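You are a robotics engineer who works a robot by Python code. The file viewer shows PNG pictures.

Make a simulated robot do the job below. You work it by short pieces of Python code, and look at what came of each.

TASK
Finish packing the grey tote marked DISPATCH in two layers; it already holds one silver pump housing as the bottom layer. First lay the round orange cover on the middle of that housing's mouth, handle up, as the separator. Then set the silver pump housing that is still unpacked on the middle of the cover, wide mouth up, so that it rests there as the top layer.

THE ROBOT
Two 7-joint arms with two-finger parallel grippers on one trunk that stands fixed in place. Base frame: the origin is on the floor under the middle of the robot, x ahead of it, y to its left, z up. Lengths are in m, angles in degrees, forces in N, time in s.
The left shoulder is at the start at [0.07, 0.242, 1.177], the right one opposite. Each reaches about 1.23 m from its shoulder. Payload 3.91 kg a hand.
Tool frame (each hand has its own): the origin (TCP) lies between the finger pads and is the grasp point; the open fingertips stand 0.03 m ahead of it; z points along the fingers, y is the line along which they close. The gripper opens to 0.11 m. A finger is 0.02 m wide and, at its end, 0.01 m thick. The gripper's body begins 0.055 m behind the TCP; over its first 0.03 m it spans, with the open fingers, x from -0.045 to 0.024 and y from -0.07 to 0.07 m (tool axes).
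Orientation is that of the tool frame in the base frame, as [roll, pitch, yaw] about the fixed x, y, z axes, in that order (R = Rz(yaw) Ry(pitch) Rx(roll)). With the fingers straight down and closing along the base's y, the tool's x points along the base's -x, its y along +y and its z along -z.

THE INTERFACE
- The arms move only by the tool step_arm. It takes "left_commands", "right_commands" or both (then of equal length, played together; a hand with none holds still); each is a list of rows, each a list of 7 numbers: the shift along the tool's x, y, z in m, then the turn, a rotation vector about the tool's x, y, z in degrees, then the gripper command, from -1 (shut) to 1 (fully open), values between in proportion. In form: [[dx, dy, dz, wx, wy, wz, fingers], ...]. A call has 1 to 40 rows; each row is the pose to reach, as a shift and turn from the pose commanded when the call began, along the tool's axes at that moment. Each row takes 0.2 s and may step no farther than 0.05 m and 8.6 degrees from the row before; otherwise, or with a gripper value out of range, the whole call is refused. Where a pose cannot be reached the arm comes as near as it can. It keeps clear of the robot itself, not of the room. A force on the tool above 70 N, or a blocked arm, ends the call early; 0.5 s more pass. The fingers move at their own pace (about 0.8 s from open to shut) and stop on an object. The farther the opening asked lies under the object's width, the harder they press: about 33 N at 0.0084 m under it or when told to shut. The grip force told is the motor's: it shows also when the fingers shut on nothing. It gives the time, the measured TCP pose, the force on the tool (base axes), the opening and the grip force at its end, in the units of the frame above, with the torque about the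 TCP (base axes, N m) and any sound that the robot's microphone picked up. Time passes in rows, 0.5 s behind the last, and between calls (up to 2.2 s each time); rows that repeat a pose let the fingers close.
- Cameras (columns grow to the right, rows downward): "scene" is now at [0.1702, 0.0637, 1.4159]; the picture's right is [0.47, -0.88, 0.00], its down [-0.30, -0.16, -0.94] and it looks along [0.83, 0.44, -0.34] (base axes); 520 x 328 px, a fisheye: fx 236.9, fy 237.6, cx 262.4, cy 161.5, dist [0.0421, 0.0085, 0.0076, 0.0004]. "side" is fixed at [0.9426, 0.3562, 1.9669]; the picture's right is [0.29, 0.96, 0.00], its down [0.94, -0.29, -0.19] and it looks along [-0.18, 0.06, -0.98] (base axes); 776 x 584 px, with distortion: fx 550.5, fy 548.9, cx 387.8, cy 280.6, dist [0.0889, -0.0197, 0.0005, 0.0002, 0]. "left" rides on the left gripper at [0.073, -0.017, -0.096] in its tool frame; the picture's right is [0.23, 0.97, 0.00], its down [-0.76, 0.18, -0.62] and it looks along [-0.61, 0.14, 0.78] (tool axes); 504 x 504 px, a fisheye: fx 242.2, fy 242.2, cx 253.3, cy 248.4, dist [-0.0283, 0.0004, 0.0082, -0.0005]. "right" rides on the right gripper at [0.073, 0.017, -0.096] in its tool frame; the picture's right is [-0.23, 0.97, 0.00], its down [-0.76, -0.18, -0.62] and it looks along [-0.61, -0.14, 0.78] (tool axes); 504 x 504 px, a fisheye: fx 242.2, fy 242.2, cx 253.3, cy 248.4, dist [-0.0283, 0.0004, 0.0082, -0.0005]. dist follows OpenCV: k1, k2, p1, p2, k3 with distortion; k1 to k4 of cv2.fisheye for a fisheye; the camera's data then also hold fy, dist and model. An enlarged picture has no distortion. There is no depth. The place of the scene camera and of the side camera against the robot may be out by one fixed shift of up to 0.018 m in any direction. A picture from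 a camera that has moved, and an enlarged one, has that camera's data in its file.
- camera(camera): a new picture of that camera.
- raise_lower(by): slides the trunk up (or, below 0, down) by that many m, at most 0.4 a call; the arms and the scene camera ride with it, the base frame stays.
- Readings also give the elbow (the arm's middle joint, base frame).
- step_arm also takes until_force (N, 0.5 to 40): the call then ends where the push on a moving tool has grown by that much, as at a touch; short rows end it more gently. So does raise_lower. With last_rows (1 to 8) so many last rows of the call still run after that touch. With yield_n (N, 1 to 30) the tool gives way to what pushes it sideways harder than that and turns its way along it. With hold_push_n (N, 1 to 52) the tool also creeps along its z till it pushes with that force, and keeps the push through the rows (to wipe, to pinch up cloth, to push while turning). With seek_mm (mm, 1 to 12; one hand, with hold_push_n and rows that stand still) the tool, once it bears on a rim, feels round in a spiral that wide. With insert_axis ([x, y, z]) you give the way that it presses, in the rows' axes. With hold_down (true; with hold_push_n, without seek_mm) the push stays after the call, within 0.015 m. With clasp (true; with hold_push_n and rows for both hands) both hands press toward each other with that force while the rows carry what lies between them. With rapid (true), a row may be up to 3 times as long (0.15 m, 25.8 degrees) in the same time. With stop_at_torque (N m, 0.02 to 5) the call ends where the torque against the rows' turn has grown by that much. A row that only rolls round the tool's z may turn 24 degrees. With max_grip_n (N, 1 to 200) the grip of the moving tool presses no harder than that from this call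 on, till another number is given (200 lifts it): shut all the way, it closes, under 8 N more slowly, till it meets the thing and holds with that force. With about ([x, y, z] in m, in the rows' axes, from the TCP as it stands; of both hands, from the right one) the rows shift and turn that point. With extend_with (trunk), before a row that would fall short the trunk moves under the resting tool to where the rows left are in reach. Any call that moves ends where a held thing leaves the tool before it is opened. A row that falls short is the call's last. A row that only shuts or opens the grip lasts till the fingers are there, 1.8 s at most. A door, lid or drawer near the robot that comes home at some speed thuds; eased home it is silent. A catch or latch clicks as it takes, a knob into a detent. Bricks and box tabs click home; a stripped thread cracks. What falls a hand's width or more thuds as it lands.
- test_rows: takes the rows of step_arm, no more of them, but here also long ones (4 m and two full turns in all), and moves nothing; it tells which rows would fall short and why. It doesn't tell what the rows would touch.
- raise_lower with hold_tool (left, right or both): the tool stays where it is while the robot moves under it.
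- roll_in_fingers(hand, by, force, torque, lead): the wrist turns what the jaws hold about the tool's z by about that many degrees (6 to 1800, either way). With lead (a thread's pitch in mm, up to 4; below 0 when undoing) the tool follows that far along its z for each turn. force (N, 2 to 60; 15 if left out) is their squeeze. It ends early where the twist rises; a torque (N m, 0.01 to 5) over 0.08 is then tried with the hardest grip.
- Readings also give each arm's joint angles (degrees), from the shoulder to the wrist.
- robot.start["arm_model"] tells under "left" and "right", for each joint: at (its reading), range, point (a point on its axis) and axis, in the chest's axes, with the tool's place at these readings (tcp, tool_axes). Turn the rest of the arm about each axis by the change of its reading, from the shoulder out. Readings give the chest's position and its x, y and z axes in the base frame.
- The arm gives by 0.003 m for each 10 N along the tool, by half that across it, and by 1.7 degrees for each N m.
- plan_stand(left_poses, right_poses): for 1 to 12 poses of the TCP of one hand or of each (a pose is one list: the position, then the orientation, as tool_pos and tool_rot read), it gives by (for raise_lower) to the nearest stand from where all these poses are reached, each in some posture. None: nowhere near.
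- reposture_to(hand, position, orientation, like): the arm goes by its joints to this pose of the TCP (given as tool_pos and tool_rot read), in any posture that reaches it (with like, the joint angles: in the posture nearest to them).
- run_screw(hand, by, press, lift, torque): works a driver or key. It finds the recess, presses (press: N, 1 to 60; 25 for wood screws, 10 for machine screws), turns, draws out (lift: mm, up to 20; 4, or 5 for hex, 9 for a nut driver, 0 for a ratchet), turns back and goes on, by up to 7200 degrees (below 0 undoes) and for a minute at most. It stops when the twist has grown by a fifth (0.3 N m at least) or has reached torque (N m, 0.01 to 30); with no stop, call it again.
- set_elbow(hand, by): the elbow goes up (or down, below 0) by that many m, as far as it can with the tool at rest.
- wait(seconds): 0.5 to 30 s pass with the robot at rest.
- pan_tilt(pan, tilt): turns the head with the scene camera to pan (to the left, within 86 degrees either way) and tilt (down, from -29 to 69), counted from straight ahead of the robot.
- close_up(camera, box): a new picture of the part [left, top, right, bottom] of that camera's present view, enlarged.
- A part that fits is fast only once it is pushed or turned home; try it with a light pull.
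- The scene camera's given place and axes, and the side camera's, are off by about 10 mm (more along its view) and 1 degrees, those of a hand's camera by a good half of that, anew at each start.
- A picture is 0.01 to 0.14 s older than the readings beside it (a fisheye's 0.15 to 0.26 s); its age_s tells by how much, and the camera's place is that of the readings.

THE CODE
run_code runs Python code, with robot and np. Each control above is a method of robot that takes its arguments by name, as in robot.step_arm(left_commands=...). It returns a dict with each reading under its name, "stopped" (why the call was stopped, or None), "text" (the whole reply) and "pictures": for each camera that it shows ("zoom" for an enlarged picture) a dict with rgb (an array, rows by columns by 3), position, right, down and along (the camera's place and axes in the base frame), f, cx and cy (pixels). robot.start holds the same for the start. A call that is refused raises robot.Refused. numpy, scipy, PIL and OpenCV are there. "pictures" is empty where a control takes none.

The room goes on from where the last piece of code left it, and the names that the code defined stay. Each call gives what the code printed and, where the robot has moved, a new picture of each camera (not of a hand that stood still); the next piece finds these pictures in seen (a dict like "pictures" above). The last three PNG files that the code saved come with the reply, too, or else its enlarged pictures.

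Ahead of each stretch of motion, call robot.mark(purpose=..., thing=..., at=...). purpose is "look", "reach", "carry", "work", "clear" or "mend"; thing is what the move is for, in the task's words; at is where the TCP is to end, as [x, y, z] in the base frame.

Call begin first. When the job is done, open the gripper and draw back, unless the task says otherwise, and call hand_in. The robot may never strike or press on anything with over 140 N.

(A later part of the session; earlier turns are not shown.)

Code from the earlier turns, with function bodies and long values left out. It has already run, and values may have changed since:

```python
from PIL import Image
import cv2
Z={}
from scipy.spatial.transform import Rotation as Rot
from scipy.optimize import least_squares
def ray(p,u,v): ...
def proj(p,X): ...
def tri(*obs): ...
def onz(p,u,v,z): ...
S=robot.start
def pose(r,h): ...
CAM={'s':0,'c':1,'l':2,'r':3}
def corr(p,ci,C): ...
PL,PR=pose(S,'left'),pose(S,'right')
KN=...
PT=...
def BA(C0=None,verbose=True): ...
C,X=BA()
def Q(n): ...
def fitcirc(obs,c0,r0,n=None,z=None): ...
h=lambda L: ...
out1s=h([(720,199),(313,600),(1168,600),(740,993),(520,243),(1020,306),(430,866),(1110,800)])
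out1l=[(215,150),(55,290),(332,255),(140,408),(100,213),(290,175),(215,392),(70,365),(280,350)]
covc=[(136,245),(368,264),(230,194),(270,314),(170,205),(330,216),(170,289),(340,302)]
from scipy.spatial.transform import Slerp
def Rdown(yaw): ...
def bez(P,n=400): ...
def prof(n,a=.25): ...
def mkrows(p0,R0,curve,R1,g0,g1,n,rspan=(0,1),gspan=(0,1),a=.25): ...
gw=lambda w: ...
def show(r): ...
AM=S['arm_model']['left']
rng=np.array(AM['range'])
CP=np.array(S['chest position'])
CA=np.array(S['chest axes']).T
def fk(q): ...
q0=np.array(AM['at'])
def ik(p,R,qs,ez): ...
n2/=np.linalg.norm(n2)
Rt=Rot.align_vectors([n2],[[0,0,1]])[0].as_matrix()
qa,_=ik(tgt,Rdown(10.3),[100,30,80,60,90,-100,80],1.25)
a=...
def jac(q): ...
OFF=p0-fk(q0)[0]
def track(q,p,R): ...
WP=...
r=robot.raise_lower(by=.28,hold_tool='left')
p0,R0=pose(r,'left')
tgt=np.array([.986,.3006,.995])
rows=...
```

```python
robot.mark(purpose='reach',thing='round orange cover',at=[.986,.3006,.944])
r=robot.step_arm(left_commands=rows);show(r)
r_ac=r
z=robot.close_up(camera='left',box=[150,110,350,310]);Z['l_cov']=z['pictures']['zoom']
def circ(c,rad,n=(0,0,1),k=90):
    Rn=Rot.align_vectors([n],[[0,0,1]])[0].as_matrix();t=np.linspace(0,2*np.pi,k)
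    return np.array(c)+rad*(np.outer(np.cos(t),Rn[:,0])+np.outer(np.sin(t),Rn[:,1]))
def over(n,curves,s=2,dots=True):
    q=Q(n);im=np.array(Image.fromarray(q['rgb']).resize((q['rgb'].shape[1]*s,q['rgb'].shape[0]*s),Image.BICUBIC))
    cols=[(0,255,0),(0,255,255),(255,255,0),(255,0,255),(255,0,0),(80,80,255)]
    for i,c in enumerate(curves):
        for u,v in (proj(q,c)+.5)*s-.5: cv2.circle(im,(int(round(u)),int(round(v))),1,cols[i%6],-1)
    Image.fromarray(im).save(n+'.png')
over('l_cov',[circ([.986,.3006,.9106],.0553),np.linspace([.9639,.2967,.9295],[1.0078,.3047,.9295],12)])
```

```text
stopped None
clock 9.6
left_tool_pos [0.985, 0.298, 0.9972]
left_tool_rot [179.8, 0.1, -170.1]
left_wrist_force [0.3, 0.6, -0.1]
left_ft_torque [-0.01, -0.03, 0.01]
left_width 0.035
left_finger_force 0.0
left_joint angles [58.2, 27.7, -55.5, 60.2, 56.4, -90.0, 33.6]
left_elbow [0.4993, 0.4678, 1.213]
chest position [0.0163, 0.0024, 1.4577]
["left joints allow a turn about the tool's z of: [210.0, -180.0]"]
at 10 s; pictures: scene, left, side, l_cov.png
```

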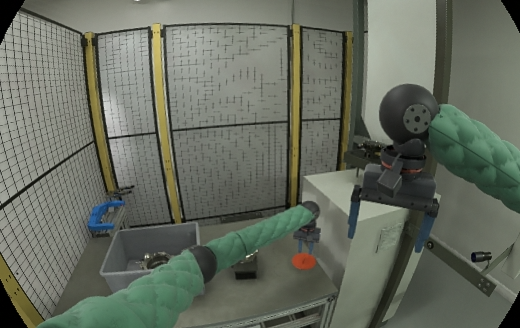

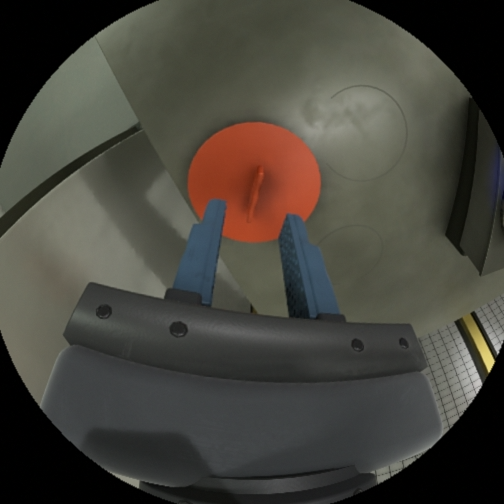

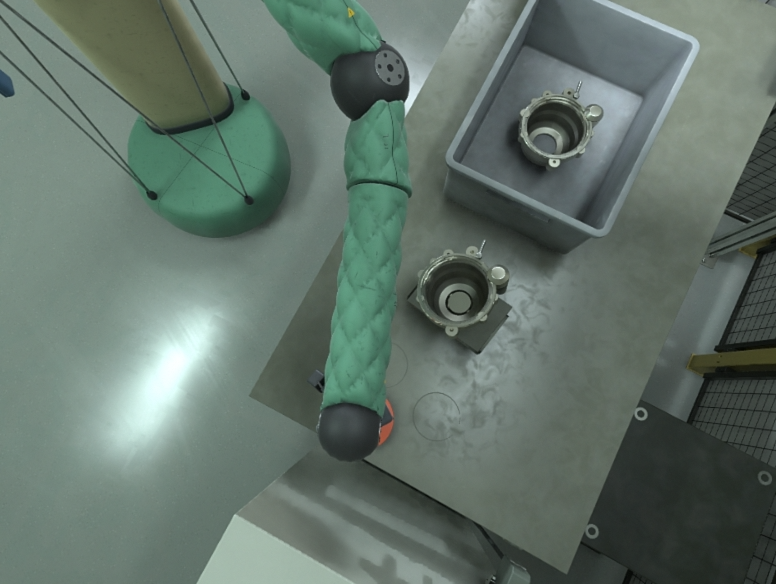

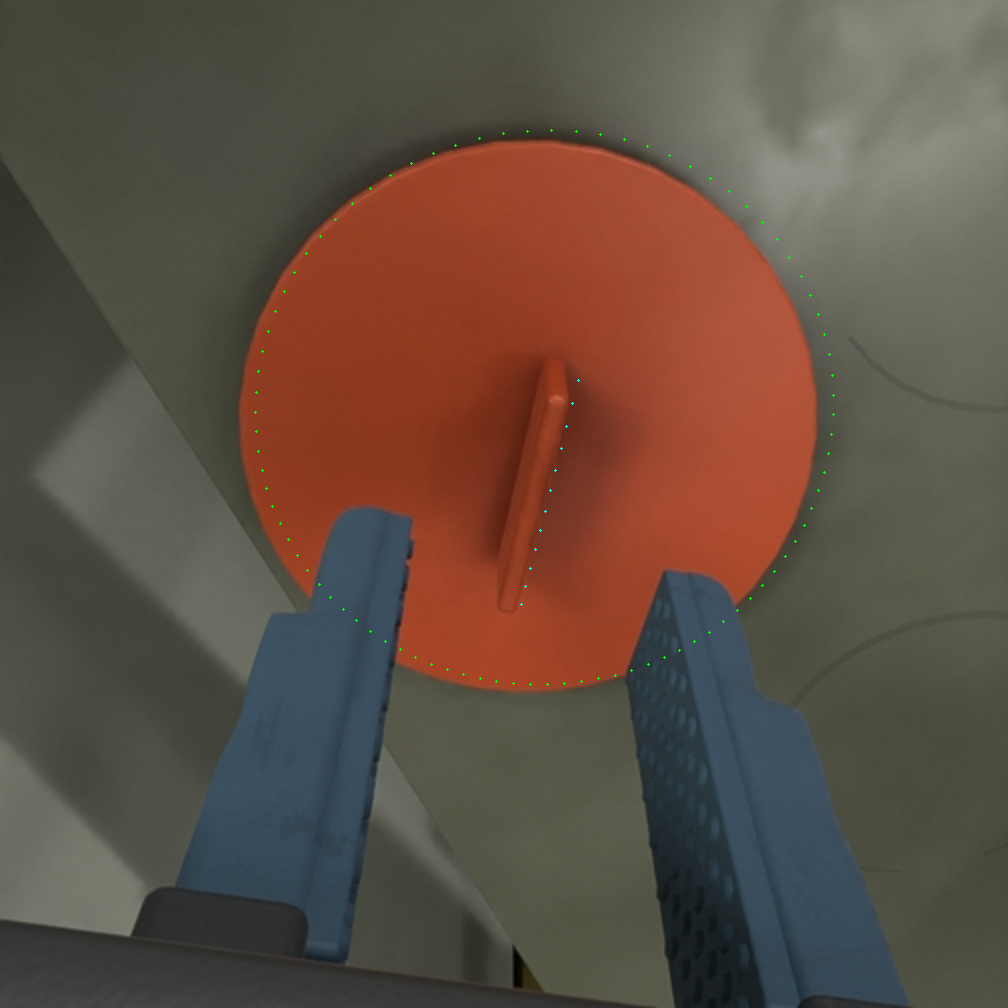

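```python
PA=pose(r_ac,'left')
KN+=[('l_cov',PA,1,-.0175,206,259),('l_cov',PA,1,.0175,333.3,285.3),('l_cov',PA,-1,.0175,313.3,340)]
PT['hn'].append(('l_cov',277.8,201));PT['hf'].append(('l_cov',253.8,303.3))
C_old=C.copy()
def orange_edge(p):
    a=p['rgb'].astype(float);m=((a[...,0]-a[...,1])/(a.sum(2)+10)>.13).astype(np.uint8)
    c=max(cv2.findContours(m,cv2.RETR_EXTERNAL,cv2.CHAIN_APPROX_NONE)[0],key=cv2.contourArea)
    return cv2.convexHull(c)[:,0].astype(float)
el,es=orange_edge(Z['l_cov']),orange_edge(Z['s_cov'])
for zz in(.905,.910,.915):
    print(zz,fitcirc([(Q('l_cov'),el)],[.98,.3,.91],.06,n=[0,0,1],z=zz),fitcirc([(Q('s_cov'),es)],[.98,.3,.91],.06,n=[0,0,1],z=zz))
C,X=BA()
for zz in(.905,.910,.915):
    print(zz,fitcirc([(Q('l_cov'),el)],[.98,.3,.91],.06,n=[0,0,1],z=zz),fitcirc([(Q('s_cov'),es)],[.98,.3,.91],.06,n=[0,0,1],z=zz))
print(fitcirc([(Q('l_cov'),el),(Q('s_cov'),es),(Q('c_cov'),covc)],[.98,.3,.91],.06))
print(PA[1].T@(Z['l_cov']['position']-PA[0]),PL[1].T@(Z['l_f']['position']-PL[0]))
```

```text
0.905 (array([0.9911, 0.2995, 0.905 ]), np.float64(0.0575), array([0., 0., 1.]), np.float64(0.13)) (array([0.9861, 0.3   , 0.905 ]), np.float64(0.0556), array([0., 0., 1.]), np.float64(0.04))
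0.91 (array([0.9891, 0.2985, 0.91  ]), np.float64(0.056), array([0., 0., 1.]), np.float64(0.12)) (array([0.9859, 0.3003, 0.91  ]), np.float64(0.0554), array([0., 0., 1.]), np.float64(0.04))
0.915 (array([0.987 , 0.2976, 0.915 ]), np.float64(0.0544), array([0., 0., 1.]), np.float64(0.12)) (array([0.9857, 0.3006, 0.915 ]), np.float64(0.0551), array([0., 0., 1.]), np.float64(0.04))
s_lf [2.9 0.6]; s_lf [-3.9 -1. ]; s_rf [ 2.8 -0.5]; s_rf [-4.7  0.2]; c_lf [ 1.  -2.7]; c_lf [ 0.  -0.6]; c_lf [-2.1  0.5]; c_rf [2.  2.4]; c_rf [-0.7  0.7]; c_rf [-2.4 -1.2]; l_f [-1.7  2. ]; l_f [-2.  -0.1]; l_f [-2.6 -1.2]; l_f [-2.5 -3.7]; r_f [ 0.5 -0.3]; r_f [-0.2  0.8]; r_f [ 0.7 -0.5]; r_f [ 0.5 -0.9]; l_cov [8.1 3.5]; l_cov [-0.2  0.8]; l_cov [ 1.2 -2.8]; 2A s_h2 [-0.2  0.5]; 2A c_h2 [0.2 0.8]; 2A r_h2 [ 1. -0.]; 2B s_h2 [0.2 0.1]; 2B c_h2 [-0.2  0. ]; 2B l_h2 [-0.3 -0.1]; 2C s_h2 [ 1.2 -0.8]; 2C c_h2 [-0.6  1. ]; 2C l_h2 [-1.  0.]; 2C r_h2 [-0.4  2. ]; 2cap s_h2 [-0.  0.]; 2cap c_h2 [-0. -0.]; 2hex s_h2 [-0.1 -0.1]; 2hex c_h2 [0.1 0.1]; 2hex l_h2 [0.1 0.1]; 2pipe s_h2 [-0.8  0.5]; 2pipe c_h2 [-0.2 -1.7]; 2pipe l_h2 [ 0.7 -0.6]; 1A s_h1 [-0.1  0. ]; 1A l_h1 [0.1 0. ]; 1B s_h1 [ 0.2 -0.2]; 1B l_h1 [-0.2 -0.1]; 1C s_h1 [ 0.4 -0.2]; 1C l_h1 [-0.4 -0.1]; 1cap s_h1 [-0.3  0.2]; 1cap l_h1 [0.2 0.6]; 1cap c_tote [-1.2  0.6]; 1hex s_h1 [-0.1  0.1]; 1hex l_h1 [0.1 0. ]; 1pipe s_h1 [-0.2  0.2]; 1pipe l_h1 [0.3 0.1]; hn s_cov [-0.   0.4]; hn c_cov [ 0.7 -0.1]; hn l_cov [ 0.9 -0.3]; hf s_cov [-0.2  0. ]; hf c_cov [-0.9  0.1]; hf l_cov [-0.4  0.1]; fx1 s_h2 [ 0.6 -1.3]; fx1 c_h2 [ 0.2 -0.3]; fx1 r_h2 [-1.7  0.4]; fx2 c_h2 [0.7 0. ]; fx2 r_h2 [ 0.2 -1.2]; fx2 l_h2 [0.1 0.3]; fxb c_h2 [ 0.7 -0.3]; fxb r_h2 [ 0.1 -0.8]; fxb l_h2 [ 0.2 -0. ]; 
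[[ 2.3 -5.4  1.6]
 [-2.8  6.3  3.3]
 [ 0.5 -2.7 -0.4]
 [ 4.2 -2.4 -2.7]] [[-0.57  0.23  0.51]
 [ 0.76 -0.95  0.18]
 [-0.27 -0.03  0.45]
 [-0.02  0.05 -0.14]] 0.009450323359653755
2A [0.8906 0.4873 1.0599] [0.8 0.8 1.4]
2B [0.7735 0.5655 1.0473] [0.7 0.8 1.2]
2C [0.7625 0.527  1.0403] [0.7 0.9 1.2]
2cap [0.8243 0.5895 1.0713] [0.8 0.9 1.4]
2hex [0.7837 0.5717 1.0578] [0.7 0.8 1.2]
2pipe [0.7617 0.59   1.055 ] [0.7 0.8 1.3]
1A [0.6463 0.7784 0.9902] [0.9 1.5 2. ]
1B [0.5261 0.851  0.9906] [1.1 2.1 2.8]
1C [0.5161 0.8115 0.9905] [1.1 1.9 2.8]
1cap [0.5786 0.8784 1.0009] [1.  2.  2.2]
1hex [0.538  0.8584 0.9987] [1.1 2.1 2.6]
1pipe [0.5139 0.876  0.9962] [1.2 2.4 2.9]
hn [0.9685 0.296  0.9295] [0.8 0.6 1.9]
hf [1.0095 0.3034 0.9296] [1.  0.6 1.9]
fx1 [0.8071 0.4424 0.9484] [0.9 0.8 1.6]
fx2 [0.7499 0.5269 0.9494] [1.1 1.1 1.5]
fxb [0.7513 0.5179 0.9014] [1.2 1.2 1.8]
0.905 (array([0.9913, 0.3004, 0.905 ]), np.float64(0.0576), array([0., 0., 1.]), np.float64(0.15)) (array([0.9896, 0.299 , 0.905 ]), np.float64(0.0559), array([0., 0., 1.]), np.float64(0.05))
0.91 (array([0.9892, 0.2994, 0.91  ]), np.float64(0.056), array([0., 0., 1.]), np.float64(0.14)) (array([0.9893, 0.2993, 0.91  ]), np.float64(0.0556), array([0., 0., 1.]), np.float64(0.05))
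0.915 (array([0.9871, 0.2985, 0.915 ]), np.float64(0.0545), array([0., 0., 1.]), np.float64(0.14)) (array([0.9891, 0.2996, 0.915 ]), np.float64(0.0554), array([0., 0., 1.]), np.float64(0.05))
(array([0.9891, 0.2993, 0.9106]), np.float64(0.0557), array([-0.0053, -0.002 ,  1.    ]), np.float64(0.21))
[ 0.07477103 -0.01957517 -0.09659957] [ 0.07262939 -0.01677326 -0.095     ]
at 10 s; pictures: none, as the robot has not moved
```

```python
c=robot.camera(camera='left');print(c['text'],list(c))
for p in(c['pictures']['left'],seen['left'],Z['l_cov'],r_ac['pictures'].get('left'),S['pictures']['left'],Z['l_f']):
    if p:print(p['position'],p['right'],p['down'],p['along'])
def camA(p):
    A=np.stack([p['right'],p['down'],p['along']],1);U,_,Vt=np.linalg.svd(A);return U@Vt
print(PL[1].T@camA(S['pictures']['left']))
print(PR[1].T@camA(S['pictures']['right']),PR[1].T@(S['pictures']['right']['position']-PR[0]))
p=r_ac['pictures'].get('left')
if p: print(PA[1].T@camA(p),PA[1].T@(p['position']-PA[0]))
```

```text
taken ['stopped', 'text', 'taken', 'pictures']
[0.9146 0.2655 1.0936] [-0.3908  0.9205  0.0025] [0.7189 0.3036 0.6254] [ 0.5749  0.2462 -0.7804]
[0.9146 0.2655 1.0936] [-0.3908  0.9205  0.0025] [0.7189 0.3036 0.6254] [ 0.5749  0.2462 -0.7804]
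[0.9146 0.2655 1.0936] [-0.3908  0.9205  0.0025] [0.7189 0.3036 0.6254] [ 0.5749  0.2462 -0.7804]
[0.4745 0.6076 1.3299] [-2.266e-01  9.740e-01  6.000e-04] [0.7622 0.1769 0.6228] [ 0.6065  0.1416 -0.7824]
[0.4745 0.6076 1.3299] [-2.266e-01  9.740e-01  6.000e-04] [0.7622 0.1769 0.6228] [ 0.6065  0.1416 -0.7824]
[[ 2.24886548e-01 -7.62442910e-01 -6.06718097e-01]
 [ 9.74384759e-01  1.75575175e-01  1.40526510e-01]
 [-6.18805239e-04 -6.22779389e-01  7.82397246e-01]]
[[-0.22790088 -0.75955139 -0.60921497]
 [ 0.97368324 -0.17872072 -0.14142084]
 [-0.00146294 -0.62541233  0.78029307]] [ 0.07256622  0.01553387 -0.09520075]
at 10 s; pictures: none, as the robot has not moved
```

```python
def mount(sg):
    a=np.radians(13.1)*sg;e=np.arctan2(.624,.7815)
    rt=np.array([np.sin(a),np.cos(a),0]);hz=np.array([-np.cos(a),np.sin(a),0]);al=hz*np.sin(e)+np.array([0,0,np.cos(e)])
    return np.array([.073,-.017*sg,-.096]),np.stack([rt,np.cross(al,rt),al],1)
def tpose(p,sg=1):
    t,M=mount(sg);R=camA(p)@M.T;return p['position']-R@t,R
def intool(p):
    t,M=mount(1);q=dict(p);q['position']=t;q['right'],q['down'],q['along']=M.T;return corr(q,2,C)
print(tpose(Z['l_cov'])[0],tpose(Z['l_f'])[0],tpose(Z['r_f'],-1)[0])
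z=robot.close_up(camera='left',box=[205,160,305,260]);Z['l_covb']=z['pictures']['zoom']
over('l_covb',[])
z=robot.close_up(camera='scene',box=[280,222,335,277]);Z['c_cov2']=z['pictures']['zoom']
fp=lambda P,w:np.array([P[0]+P[1]@np.array([x,s*w/2,.03]) for s in(-1,1) for x in np.linspace(-.0095,.0095,5)])
over('c_cov2',[circ([.989,.2993,.9106],.0557),fp(PA,.035)])
```

```text
[0.98365223 0.29508999 0.99773435] [0.54734603 0.62462015 1.23378668] [0.54211615 0.022535   1.18034165]
at 10 s; pictures: l_covb.png, c_cov2.png
```

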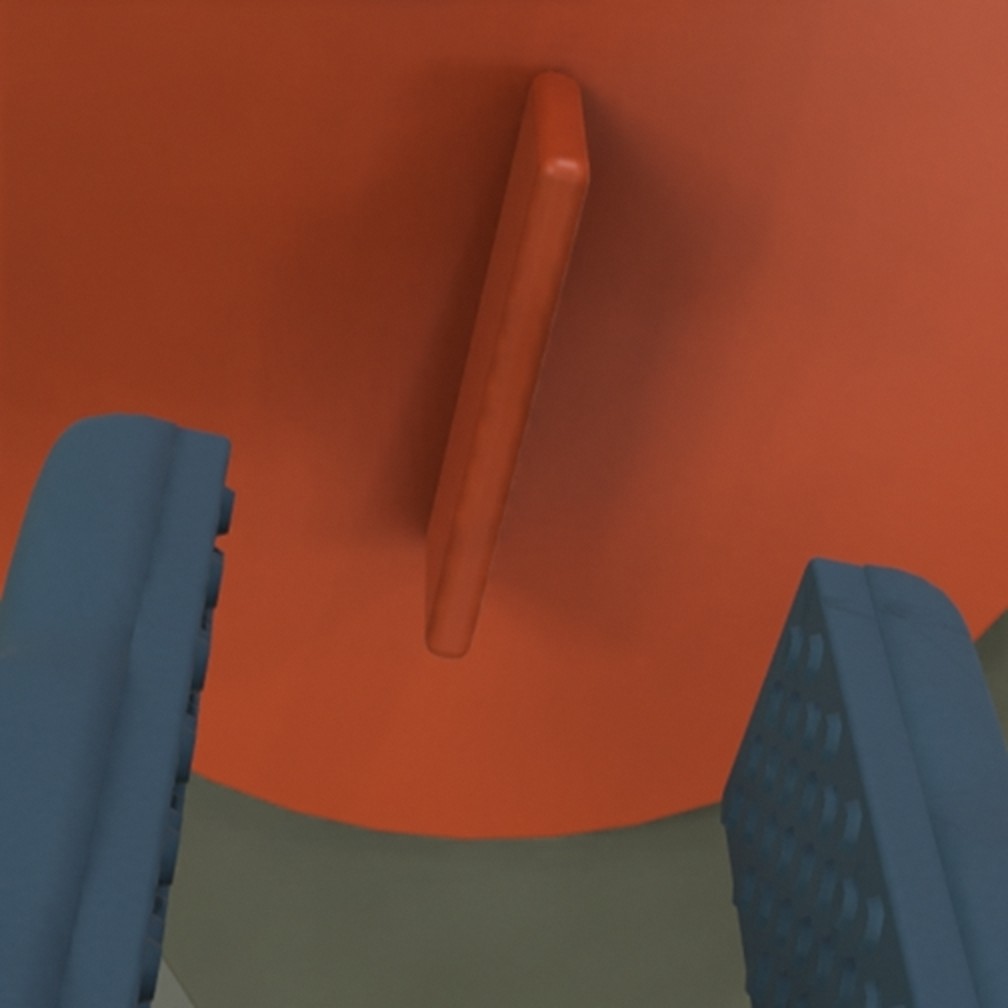

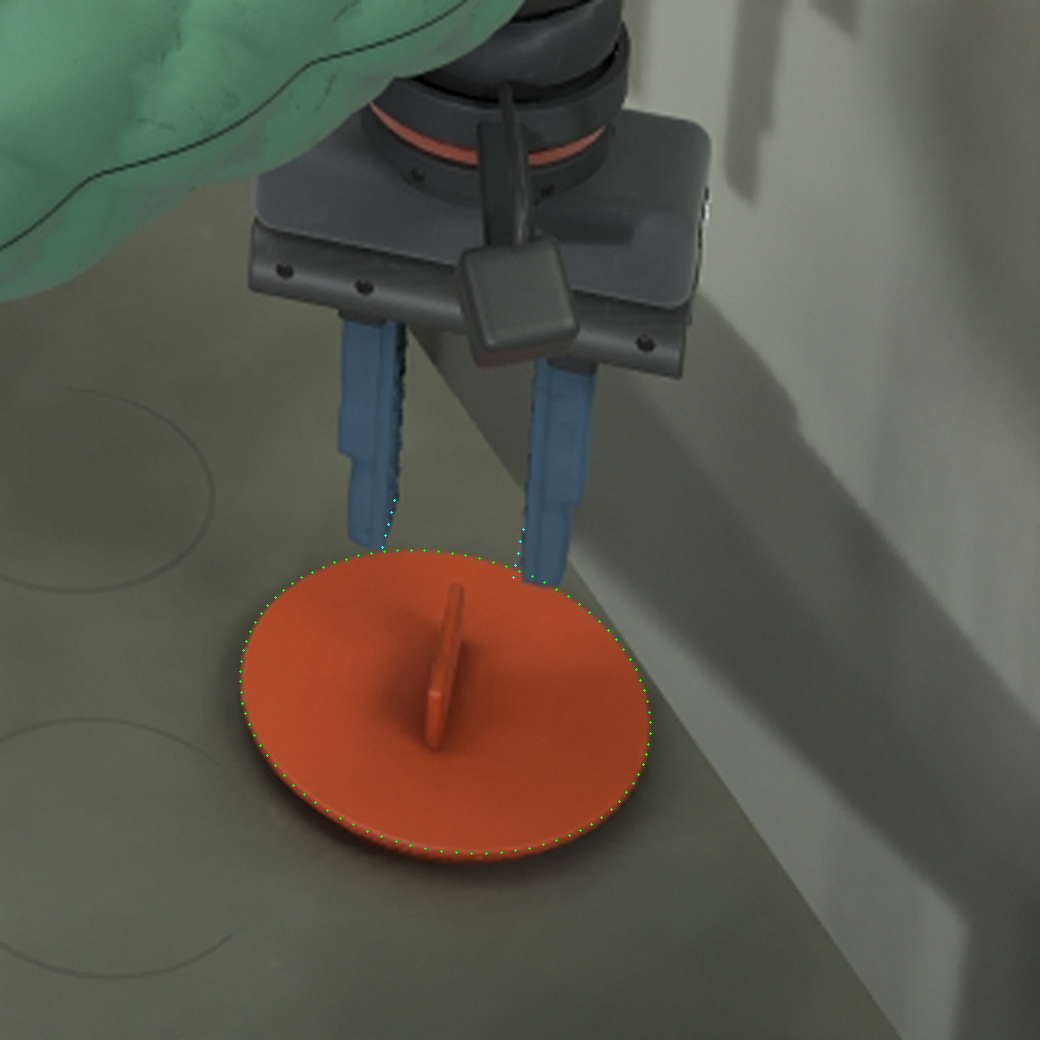

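```python
STOP={'L0':(PL,tpose(Z['l_f'])),'R0':(PR,tpose(Z['r_f'],-1)),'L1':(PA,tpose(Z['l_cov']))}
PS={'l_f':'L0','l_h1':'L0','l_h2':'L0','r_f':'R0','r_h2':'R0','l_cov':'L1','l_covb':'L1'}
KN2=[(n,'L0' if P is PL else 'R0' if P is PR else 'L1',sx,y,u,v) for n,P,sx,y,u,v in KN if n!='l_cov']
KN2+=[('l_covb','L1',1,-.0175,115.5,218.5),('l_covb','L1',1,.0175,405.5,278.5),('l_covb','L1',-1,.0175,360,403),('c_cov2','L1',1,.0175,193,275),('c_cov2','L1',1,-.0175,261,291)]
PT['hn']=[('s_cov',359,238),('c_cov',247,238),('l_covb',282,86),('c_cov2',218,346)]
PT['hf']=[('s_cov',421,361),('c_cov',260,196),('l_covb',224,324),('c_cov2',228.5,293.5)]
def BA2(verbose=False):
    global C,X,TP
    names=list(PT);st=list(STOP);ns=len(st)
    X0=np.array([tri(*[(Z[n],u,v) for n,u,v in PT[k]])[0] for k in names])
    def unpack(x):
        D=x[26:26+6*ns].reshape(-1,6)
        return x[:24].reshape(4,6),{k:(STOP[k][0][0]+d[:3],Rot.from_rotvec(d[3:]).as_matrix()@STOP[k][0][1]) for k,d in zip(st,D)},x[26+6*ns:].reshape(-1,3)
    def res(x,pr=False):
        C,TP,X=unpack(x);r=[]
        Qs={n:Q(n,C,TP) for n in set([k[0] for k in KN2]+[o[0] for k in names for o in PT[k]])}
        for n,s,sx,y,u,v in KN2:
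            p,R=TP[s];e=proj(Qs[n],p+R@np.array([sx*x[24],y+np.sign(y)*x[25],.03]))[0]-[u,v];r+=list(e/2)
            if pr:print(n,e.round(1),end='; ')
        for k,Xk in zip(names,X):
            for n,u,v in PT[k]:
                e=proj(Qs[n],Xk)[0]-[u,v];r+=list(e/1.2)
                if pr and abs(e).max()>1.5:print(k,n,e.round(1),end='; ')
        for i in range(4):r+=list(C[i,:3]/(.013 if i<2 else .004))+list(C[i,3:]/np.radians(.8 if i<2 else .45))
        for k in st:
            for p,R in STOP[k]:r+=list((TP[k][0]-p)/.0013)+list(Rot.from_matrix(TP[k][1]@R.T).as_rotvec(degrees=True)/.13)
        r+=[(x[24]-.0095)/.001,(x[25]-.0008)/.0005]
        return np.array(r)
    s=least_squares(res,np.r_[np.zeros(24),.0095,.0008,np.zeros(6*ns),X0.ravel()],x_scale=.01,loss='soft_l1')
    res(s.x,True);print()
    C,TP,Xa=unpack(s.x);X=dict(zip(names,Xa));print((C[:,:3]*1000).round(1),np.degrees(C[:,3:]).round(2),s.x[24:26])
    for k in st:print(k,TP[k][0].round(4),STOP[k][0][0],STOP[k][1][0].round(4))
    for k in names:print(k,X[k].round(4))
def Q(n,C_=None,TP_=None):
    C_=C if C_ is None else C_;TP_=TP if TP_ is None else TP_
    p=Z[n]
    if n in PS and PS[n] in TP_:
        t,M=mount(1 if n[0]=='l' else -1);P,R=TP_[PS[n]];p=dict(p);p['position']=P+R@t;p['right'],p['down'],p['along']=(R@M).T
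    return corr(p,CAM[n[0]],C_)
TP={}
BA2()
cv=fitcirc([(Q('l_cov'),el),(Q('s_cov'),es),(Q('c_cov'),covc)],[.98,.3,.91],.06);print(cv)
print('in tool',TP['L1'][1].T@(cv[0]-TP['L1'][0]),TP['L1'][1].T@(X['hn']-TP['L1'][0]),TP['L1'][1].T@(X['hf']-TP['L1'][0]))
print(np.degrees(np.arctan2(*(X['hf']-X['hn'])[1::-1])))
```

```text
s_lf [0.1 1.7]; s_lf [-0.2 -0.4]; s_rf [ 0.9 -0.3]; s_rf [-1.5  0.1]; c_lf [ 1.  -2.6]; c_lf [-0.3 -0.5]; c_lf [-1.7  1.1]; c_rf [-0.6  1. ]; c_rf [0.8 0.7]; c_rf [-0.8 -1.6]; l_f [-0.3  3. ]; l_f [-0.1  0.9]; l_f [-0.2  1.3]; l_f [ 0.5 -0.9]; r_f [ 0.2 -0.5]; r_f [-0.4  0.7]; r_f [ 0.5 -0.1]; r_f [ 0.3 -0.4]; l_covb [-0.6  0.9]; l_covb [-0.4 -0.3]; l_covb [ 1.1 -4.8]; c_cov2 [-0.5  0.1]; c_cov2 [ 0.3 -0.4]; 2C r_h2 [-0.6  2. ]; 
[[ 6.1 -0.2  2.2]
 [ 0.7  7.2  2.9]
 [-0.8 -3.5 -0.7]
 [ 3.2 -1.7 -3.7]] [[-0.25  0.    0.38]
 [ 0.8  -1.2   0.22]
 [-0.18  0.17  0.28]
 [ 0.02  0.01 -0.18]] [0.00954548 0.00081491]
L0 [0.5471 0.6246 1.2346] [0.5471 0.6245 1.2349] [0.5473 0.6246 1.2338]
R0 [0.5422 0.023  1.1807] [0.5415 0.024  1.181 ] [0.5421 0.0225 1.1803]
L1 [0.9839 0.297  0.9972] [0.985  0.298  0.9972] [0.9837 0.2951 0.9977]
2A [0.8904 0.4875 1.0598]
2B [0.773  0.5655 1.0473]
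2C [0.762  0.527  1.0404]
2cap [0.8239 0.5895 1.0713]
2hex [0.7833 0.5717 1.0577]
2pipe [0.7612 0.5899 1.0549]
1A [0.6447 0.778  0.99  ]
1B [0.524  0.8505 0.9902]
1C [0.5141 0.8109 0.9903]
1cap [0.5766 0.878  1.0006]
1hex [0.5359 0.858  0.9982]
1pipe [0.5118 0.8757 0.9958]
hn [0.9678 0.2965 0.9296]
hf [1.0088 0.3041 0.9296]
fx1 [0.8064 0.4424 0.9485]
fx2 [0.7493 0.5269 0.9494]
fxb [0.7508 0.5179 0.9014]
(array([0.9883, 0.3   , 0.9105]), np.float64(0.0556), array([-0.0038, -0.0032,  1.    ]), np.float64(0.19))
in tool [-0.00472751  0.00195852  0.0867588 ] [0.01603227 0.0020758  0.0676503 ] [-0.02569512  0.0025654   0.0676883 ]
10.56976654821804
at 10 s; pictures: none, as the robot has not moved
```

```python
robot.mark(purpose='reach',thing='round orange cover',at=[.9883,.3002,.9435])
d=np.array([-.0047,.0022,.0538,0,0,-.6])
rows=[[float(x) for x in np.r_[d*s,gw(.035-.013*s)]] for s in prof(6,.35)]
rows+=[rows[-1][:6]+[-1.]]*2
r=robot.step_arm(left_commands=rows);show(r);r_gc=r
z=robot.close_up(camera='left',box=[130,100,380,350]);Z['l_cov3']=z['pictures']['zoom']
e3=orange_edge(Z['l_cov3']);print(tpose(Z['l_cov3'])[0])
over('l_cov3',[circ(cv[0],.0556)])
```

```text
stopped None
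clock 11.8
left_tool_pos [0.9866, 0.3015, 0.9448]
left_tool_rot [179.7, 0.2, -169.1]
left_wrist_force [0.0, 0.2, -0.6]
left_ft_torque [-0.02, 0.03, 0.01]
left_width 0.0029
left_finger_force 32.8
left_joint angles [57.0, 26.0, -56.8, 55.1, 55.9, -85.5, 32.4]
left_elbow [0.4985, 0.4513, 1.2026]
chest position [0.0162, 0.0023, 1.4573]
["left joints allow a turn about the tool's z of: [200.0, -150.0]"]
[0.98622922 0.30084371 0.94365807]
at 12 s; pictures: scene, left, side, l_cov3.png
```

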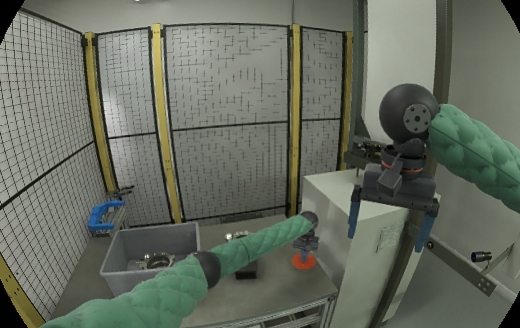

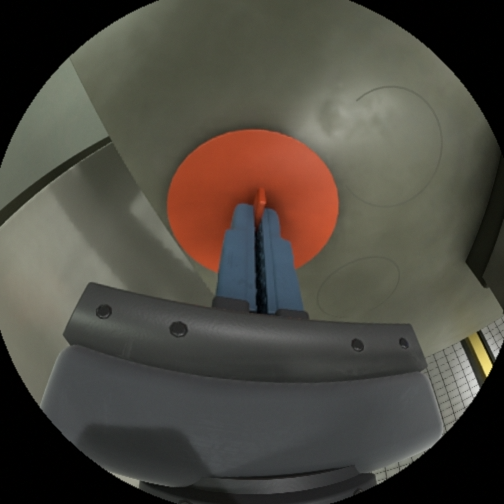

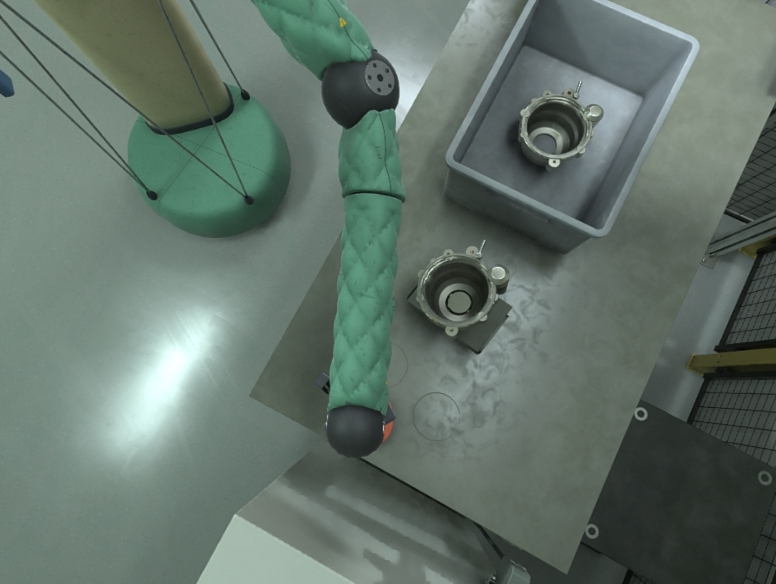

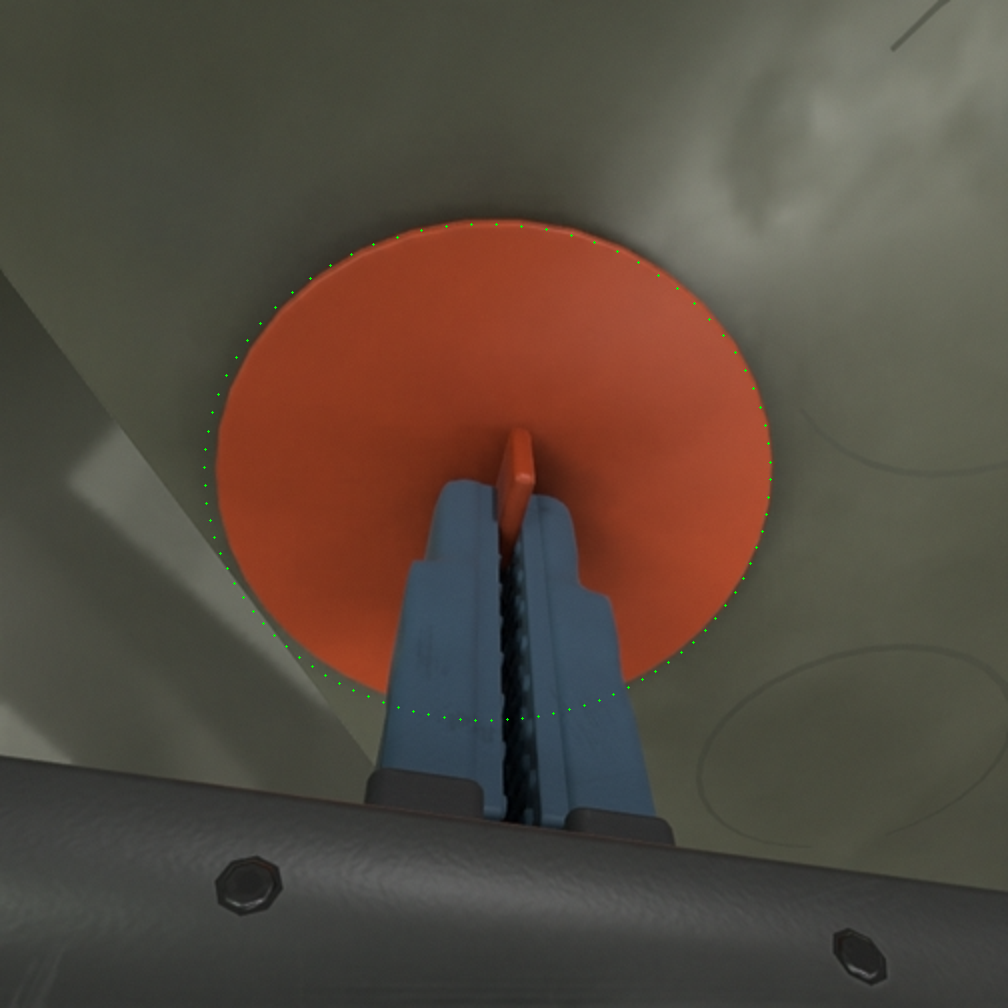

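```python
print('cover in tool',fitcirc([(intool(Z['l_cov3']),e3)],[0,0,.033],.056,n=[0,0,1],z=.034))
h1=fitcirc([(Q('s_h1b'),out1s),(Q('l_h1'),out1l)],[.58,.81,.99],.06,n=[0,0,1]);print(h1)
def cur(r,pic=None):
    p,R=pose(r,'left')
    if pic is not None:
        p2,R2=tpose(pic);p=(p+p2)/2;R=Rot.from_matrix([R,R2]).mean().as_matrix()
    return p,R
p0,R0=cur(r,Z['l_cov3'])
tgt=np.array([h1[0][0],h1[0][1],1.08])
up=lambda p,z:np.array([p[0],p[1],z])
lerp=lambda a,b,s:a+(b-a)*s
H=1.17
curve=np.vstack([bez([p0,up(p0,1.06),up(p0,H),up(lerp(p0,tgt,.33),H)]),bez([up(lerp(p0,tgt,.78),H),up(tgt,H),tgt])])
rows,W=mkrows(p0,R0,curve,Rdown(0),-1,-1,28,rspan=(.15,.85),a=.22)
print(W.round(3))
t=robot.test_rows(left_commands=rows)['text'];print(t)
if t.startswith('every'):
    robot.mark(purpose='carry',thing='round orange cover',at=[float(tgt[0]),float(tgt[1]),1.022])
    r=robot.step_arm(left_commands=rows);show(r);r_ot=r
    Z['l_t']=robot.close_up(camera='left',box=[150,80,360,290])['pictures']['zoom']
    Z['s_t']=robot.close_up(camera='side',box=[505,70,615,175])['pictures']['zoom']
    Z['c_t']=robot.close_up(camera='scene',box=[130,230,185,285])['pictures']['zoom']
    p,R=cur(r,Z['l_t']);print(p,tpose(Z['l_t'])[0])
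    for n in('l_t','s_t','c_t'):over(n,[circ(p+R@[0,0,.034],.0556),circ(h1[0],h1[1])])
```

```text
cover in tool (array([-0.0004, -0.0005,  0.034 ]), np.float64(0.055), array([0., 0., 1.]), np.float64(0.13))
(array([0.5795, 0.8056, 0.9911]), np.float64(0.0642), array([0., 0., 1.]), np.float64(1.06))
[[0.986 0.301 0.95 ]
 [0.986 0.301 0.963]
 [0.986 0.301 0.981]
 [0.986 0.302 1.005]
 [0.984 0.305 1.035]
 [0.979 0.311 1.07 ]
 [0.968 0.324 1.104]
 [0.952 0.344 1.131]
 [0.932 0.369 1.15 ]
 [0.91  0.396 1.161]
 [0.887 0.425 1.167]
 [0.863 0.454 1.17 ]
 [0.84  0.483 1.17 ]
 [0.816 0.512 1.17 ]
 [0.793 0.541 1.17 ]
 [0.769 0.57  1.17 ]
 [0.746 0.599 1.17 ]
 [0.722 0.628 1.17 ]
 [0.699 0.657 1.17 ]
 [0.676 0.687 1.17 ]
 [0.652 0.716 1.169]
 [0.629 0.744 1.164]
 [0.608 0.771 1.153]
 [0.592 0.79  1.135]
 [0.584 0.8   1.115]
 [0.58  0.804 1.098]
 [0.58  0.805 1.086]
 [0.58  0.806 1.08 ]]
every row is in reach
stopped None
clock 17.9
left_tool_pos [0.5829, 0.808, 1.0797]
left_tool_rot [-179.6, 0.0, -179.9]
left_wrist_force [0.0, -0.7, -0.1]
left_ft_torque [-0.02, 0.0, -0.03]
left_width 0.0029
left_finger_force 33.0
left_joint angles [28.3, 90.5, -48.1, 92.4, 89.7, -69.7, 2.2]
left_elbow [0.1026, 0.782, 1.4488]
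chest position [0.0106, 0.0068, 1.4558]
["left joints allow a turn about the tool's z of: [170.0, -170.0]"]
[0.5832358  0.8078007  1.07940782] [0.58357161 0.80760139 1.07911563]
at 18 s; pictures: scene, left, side, l_t.png, s_t.png, c_t.png
```

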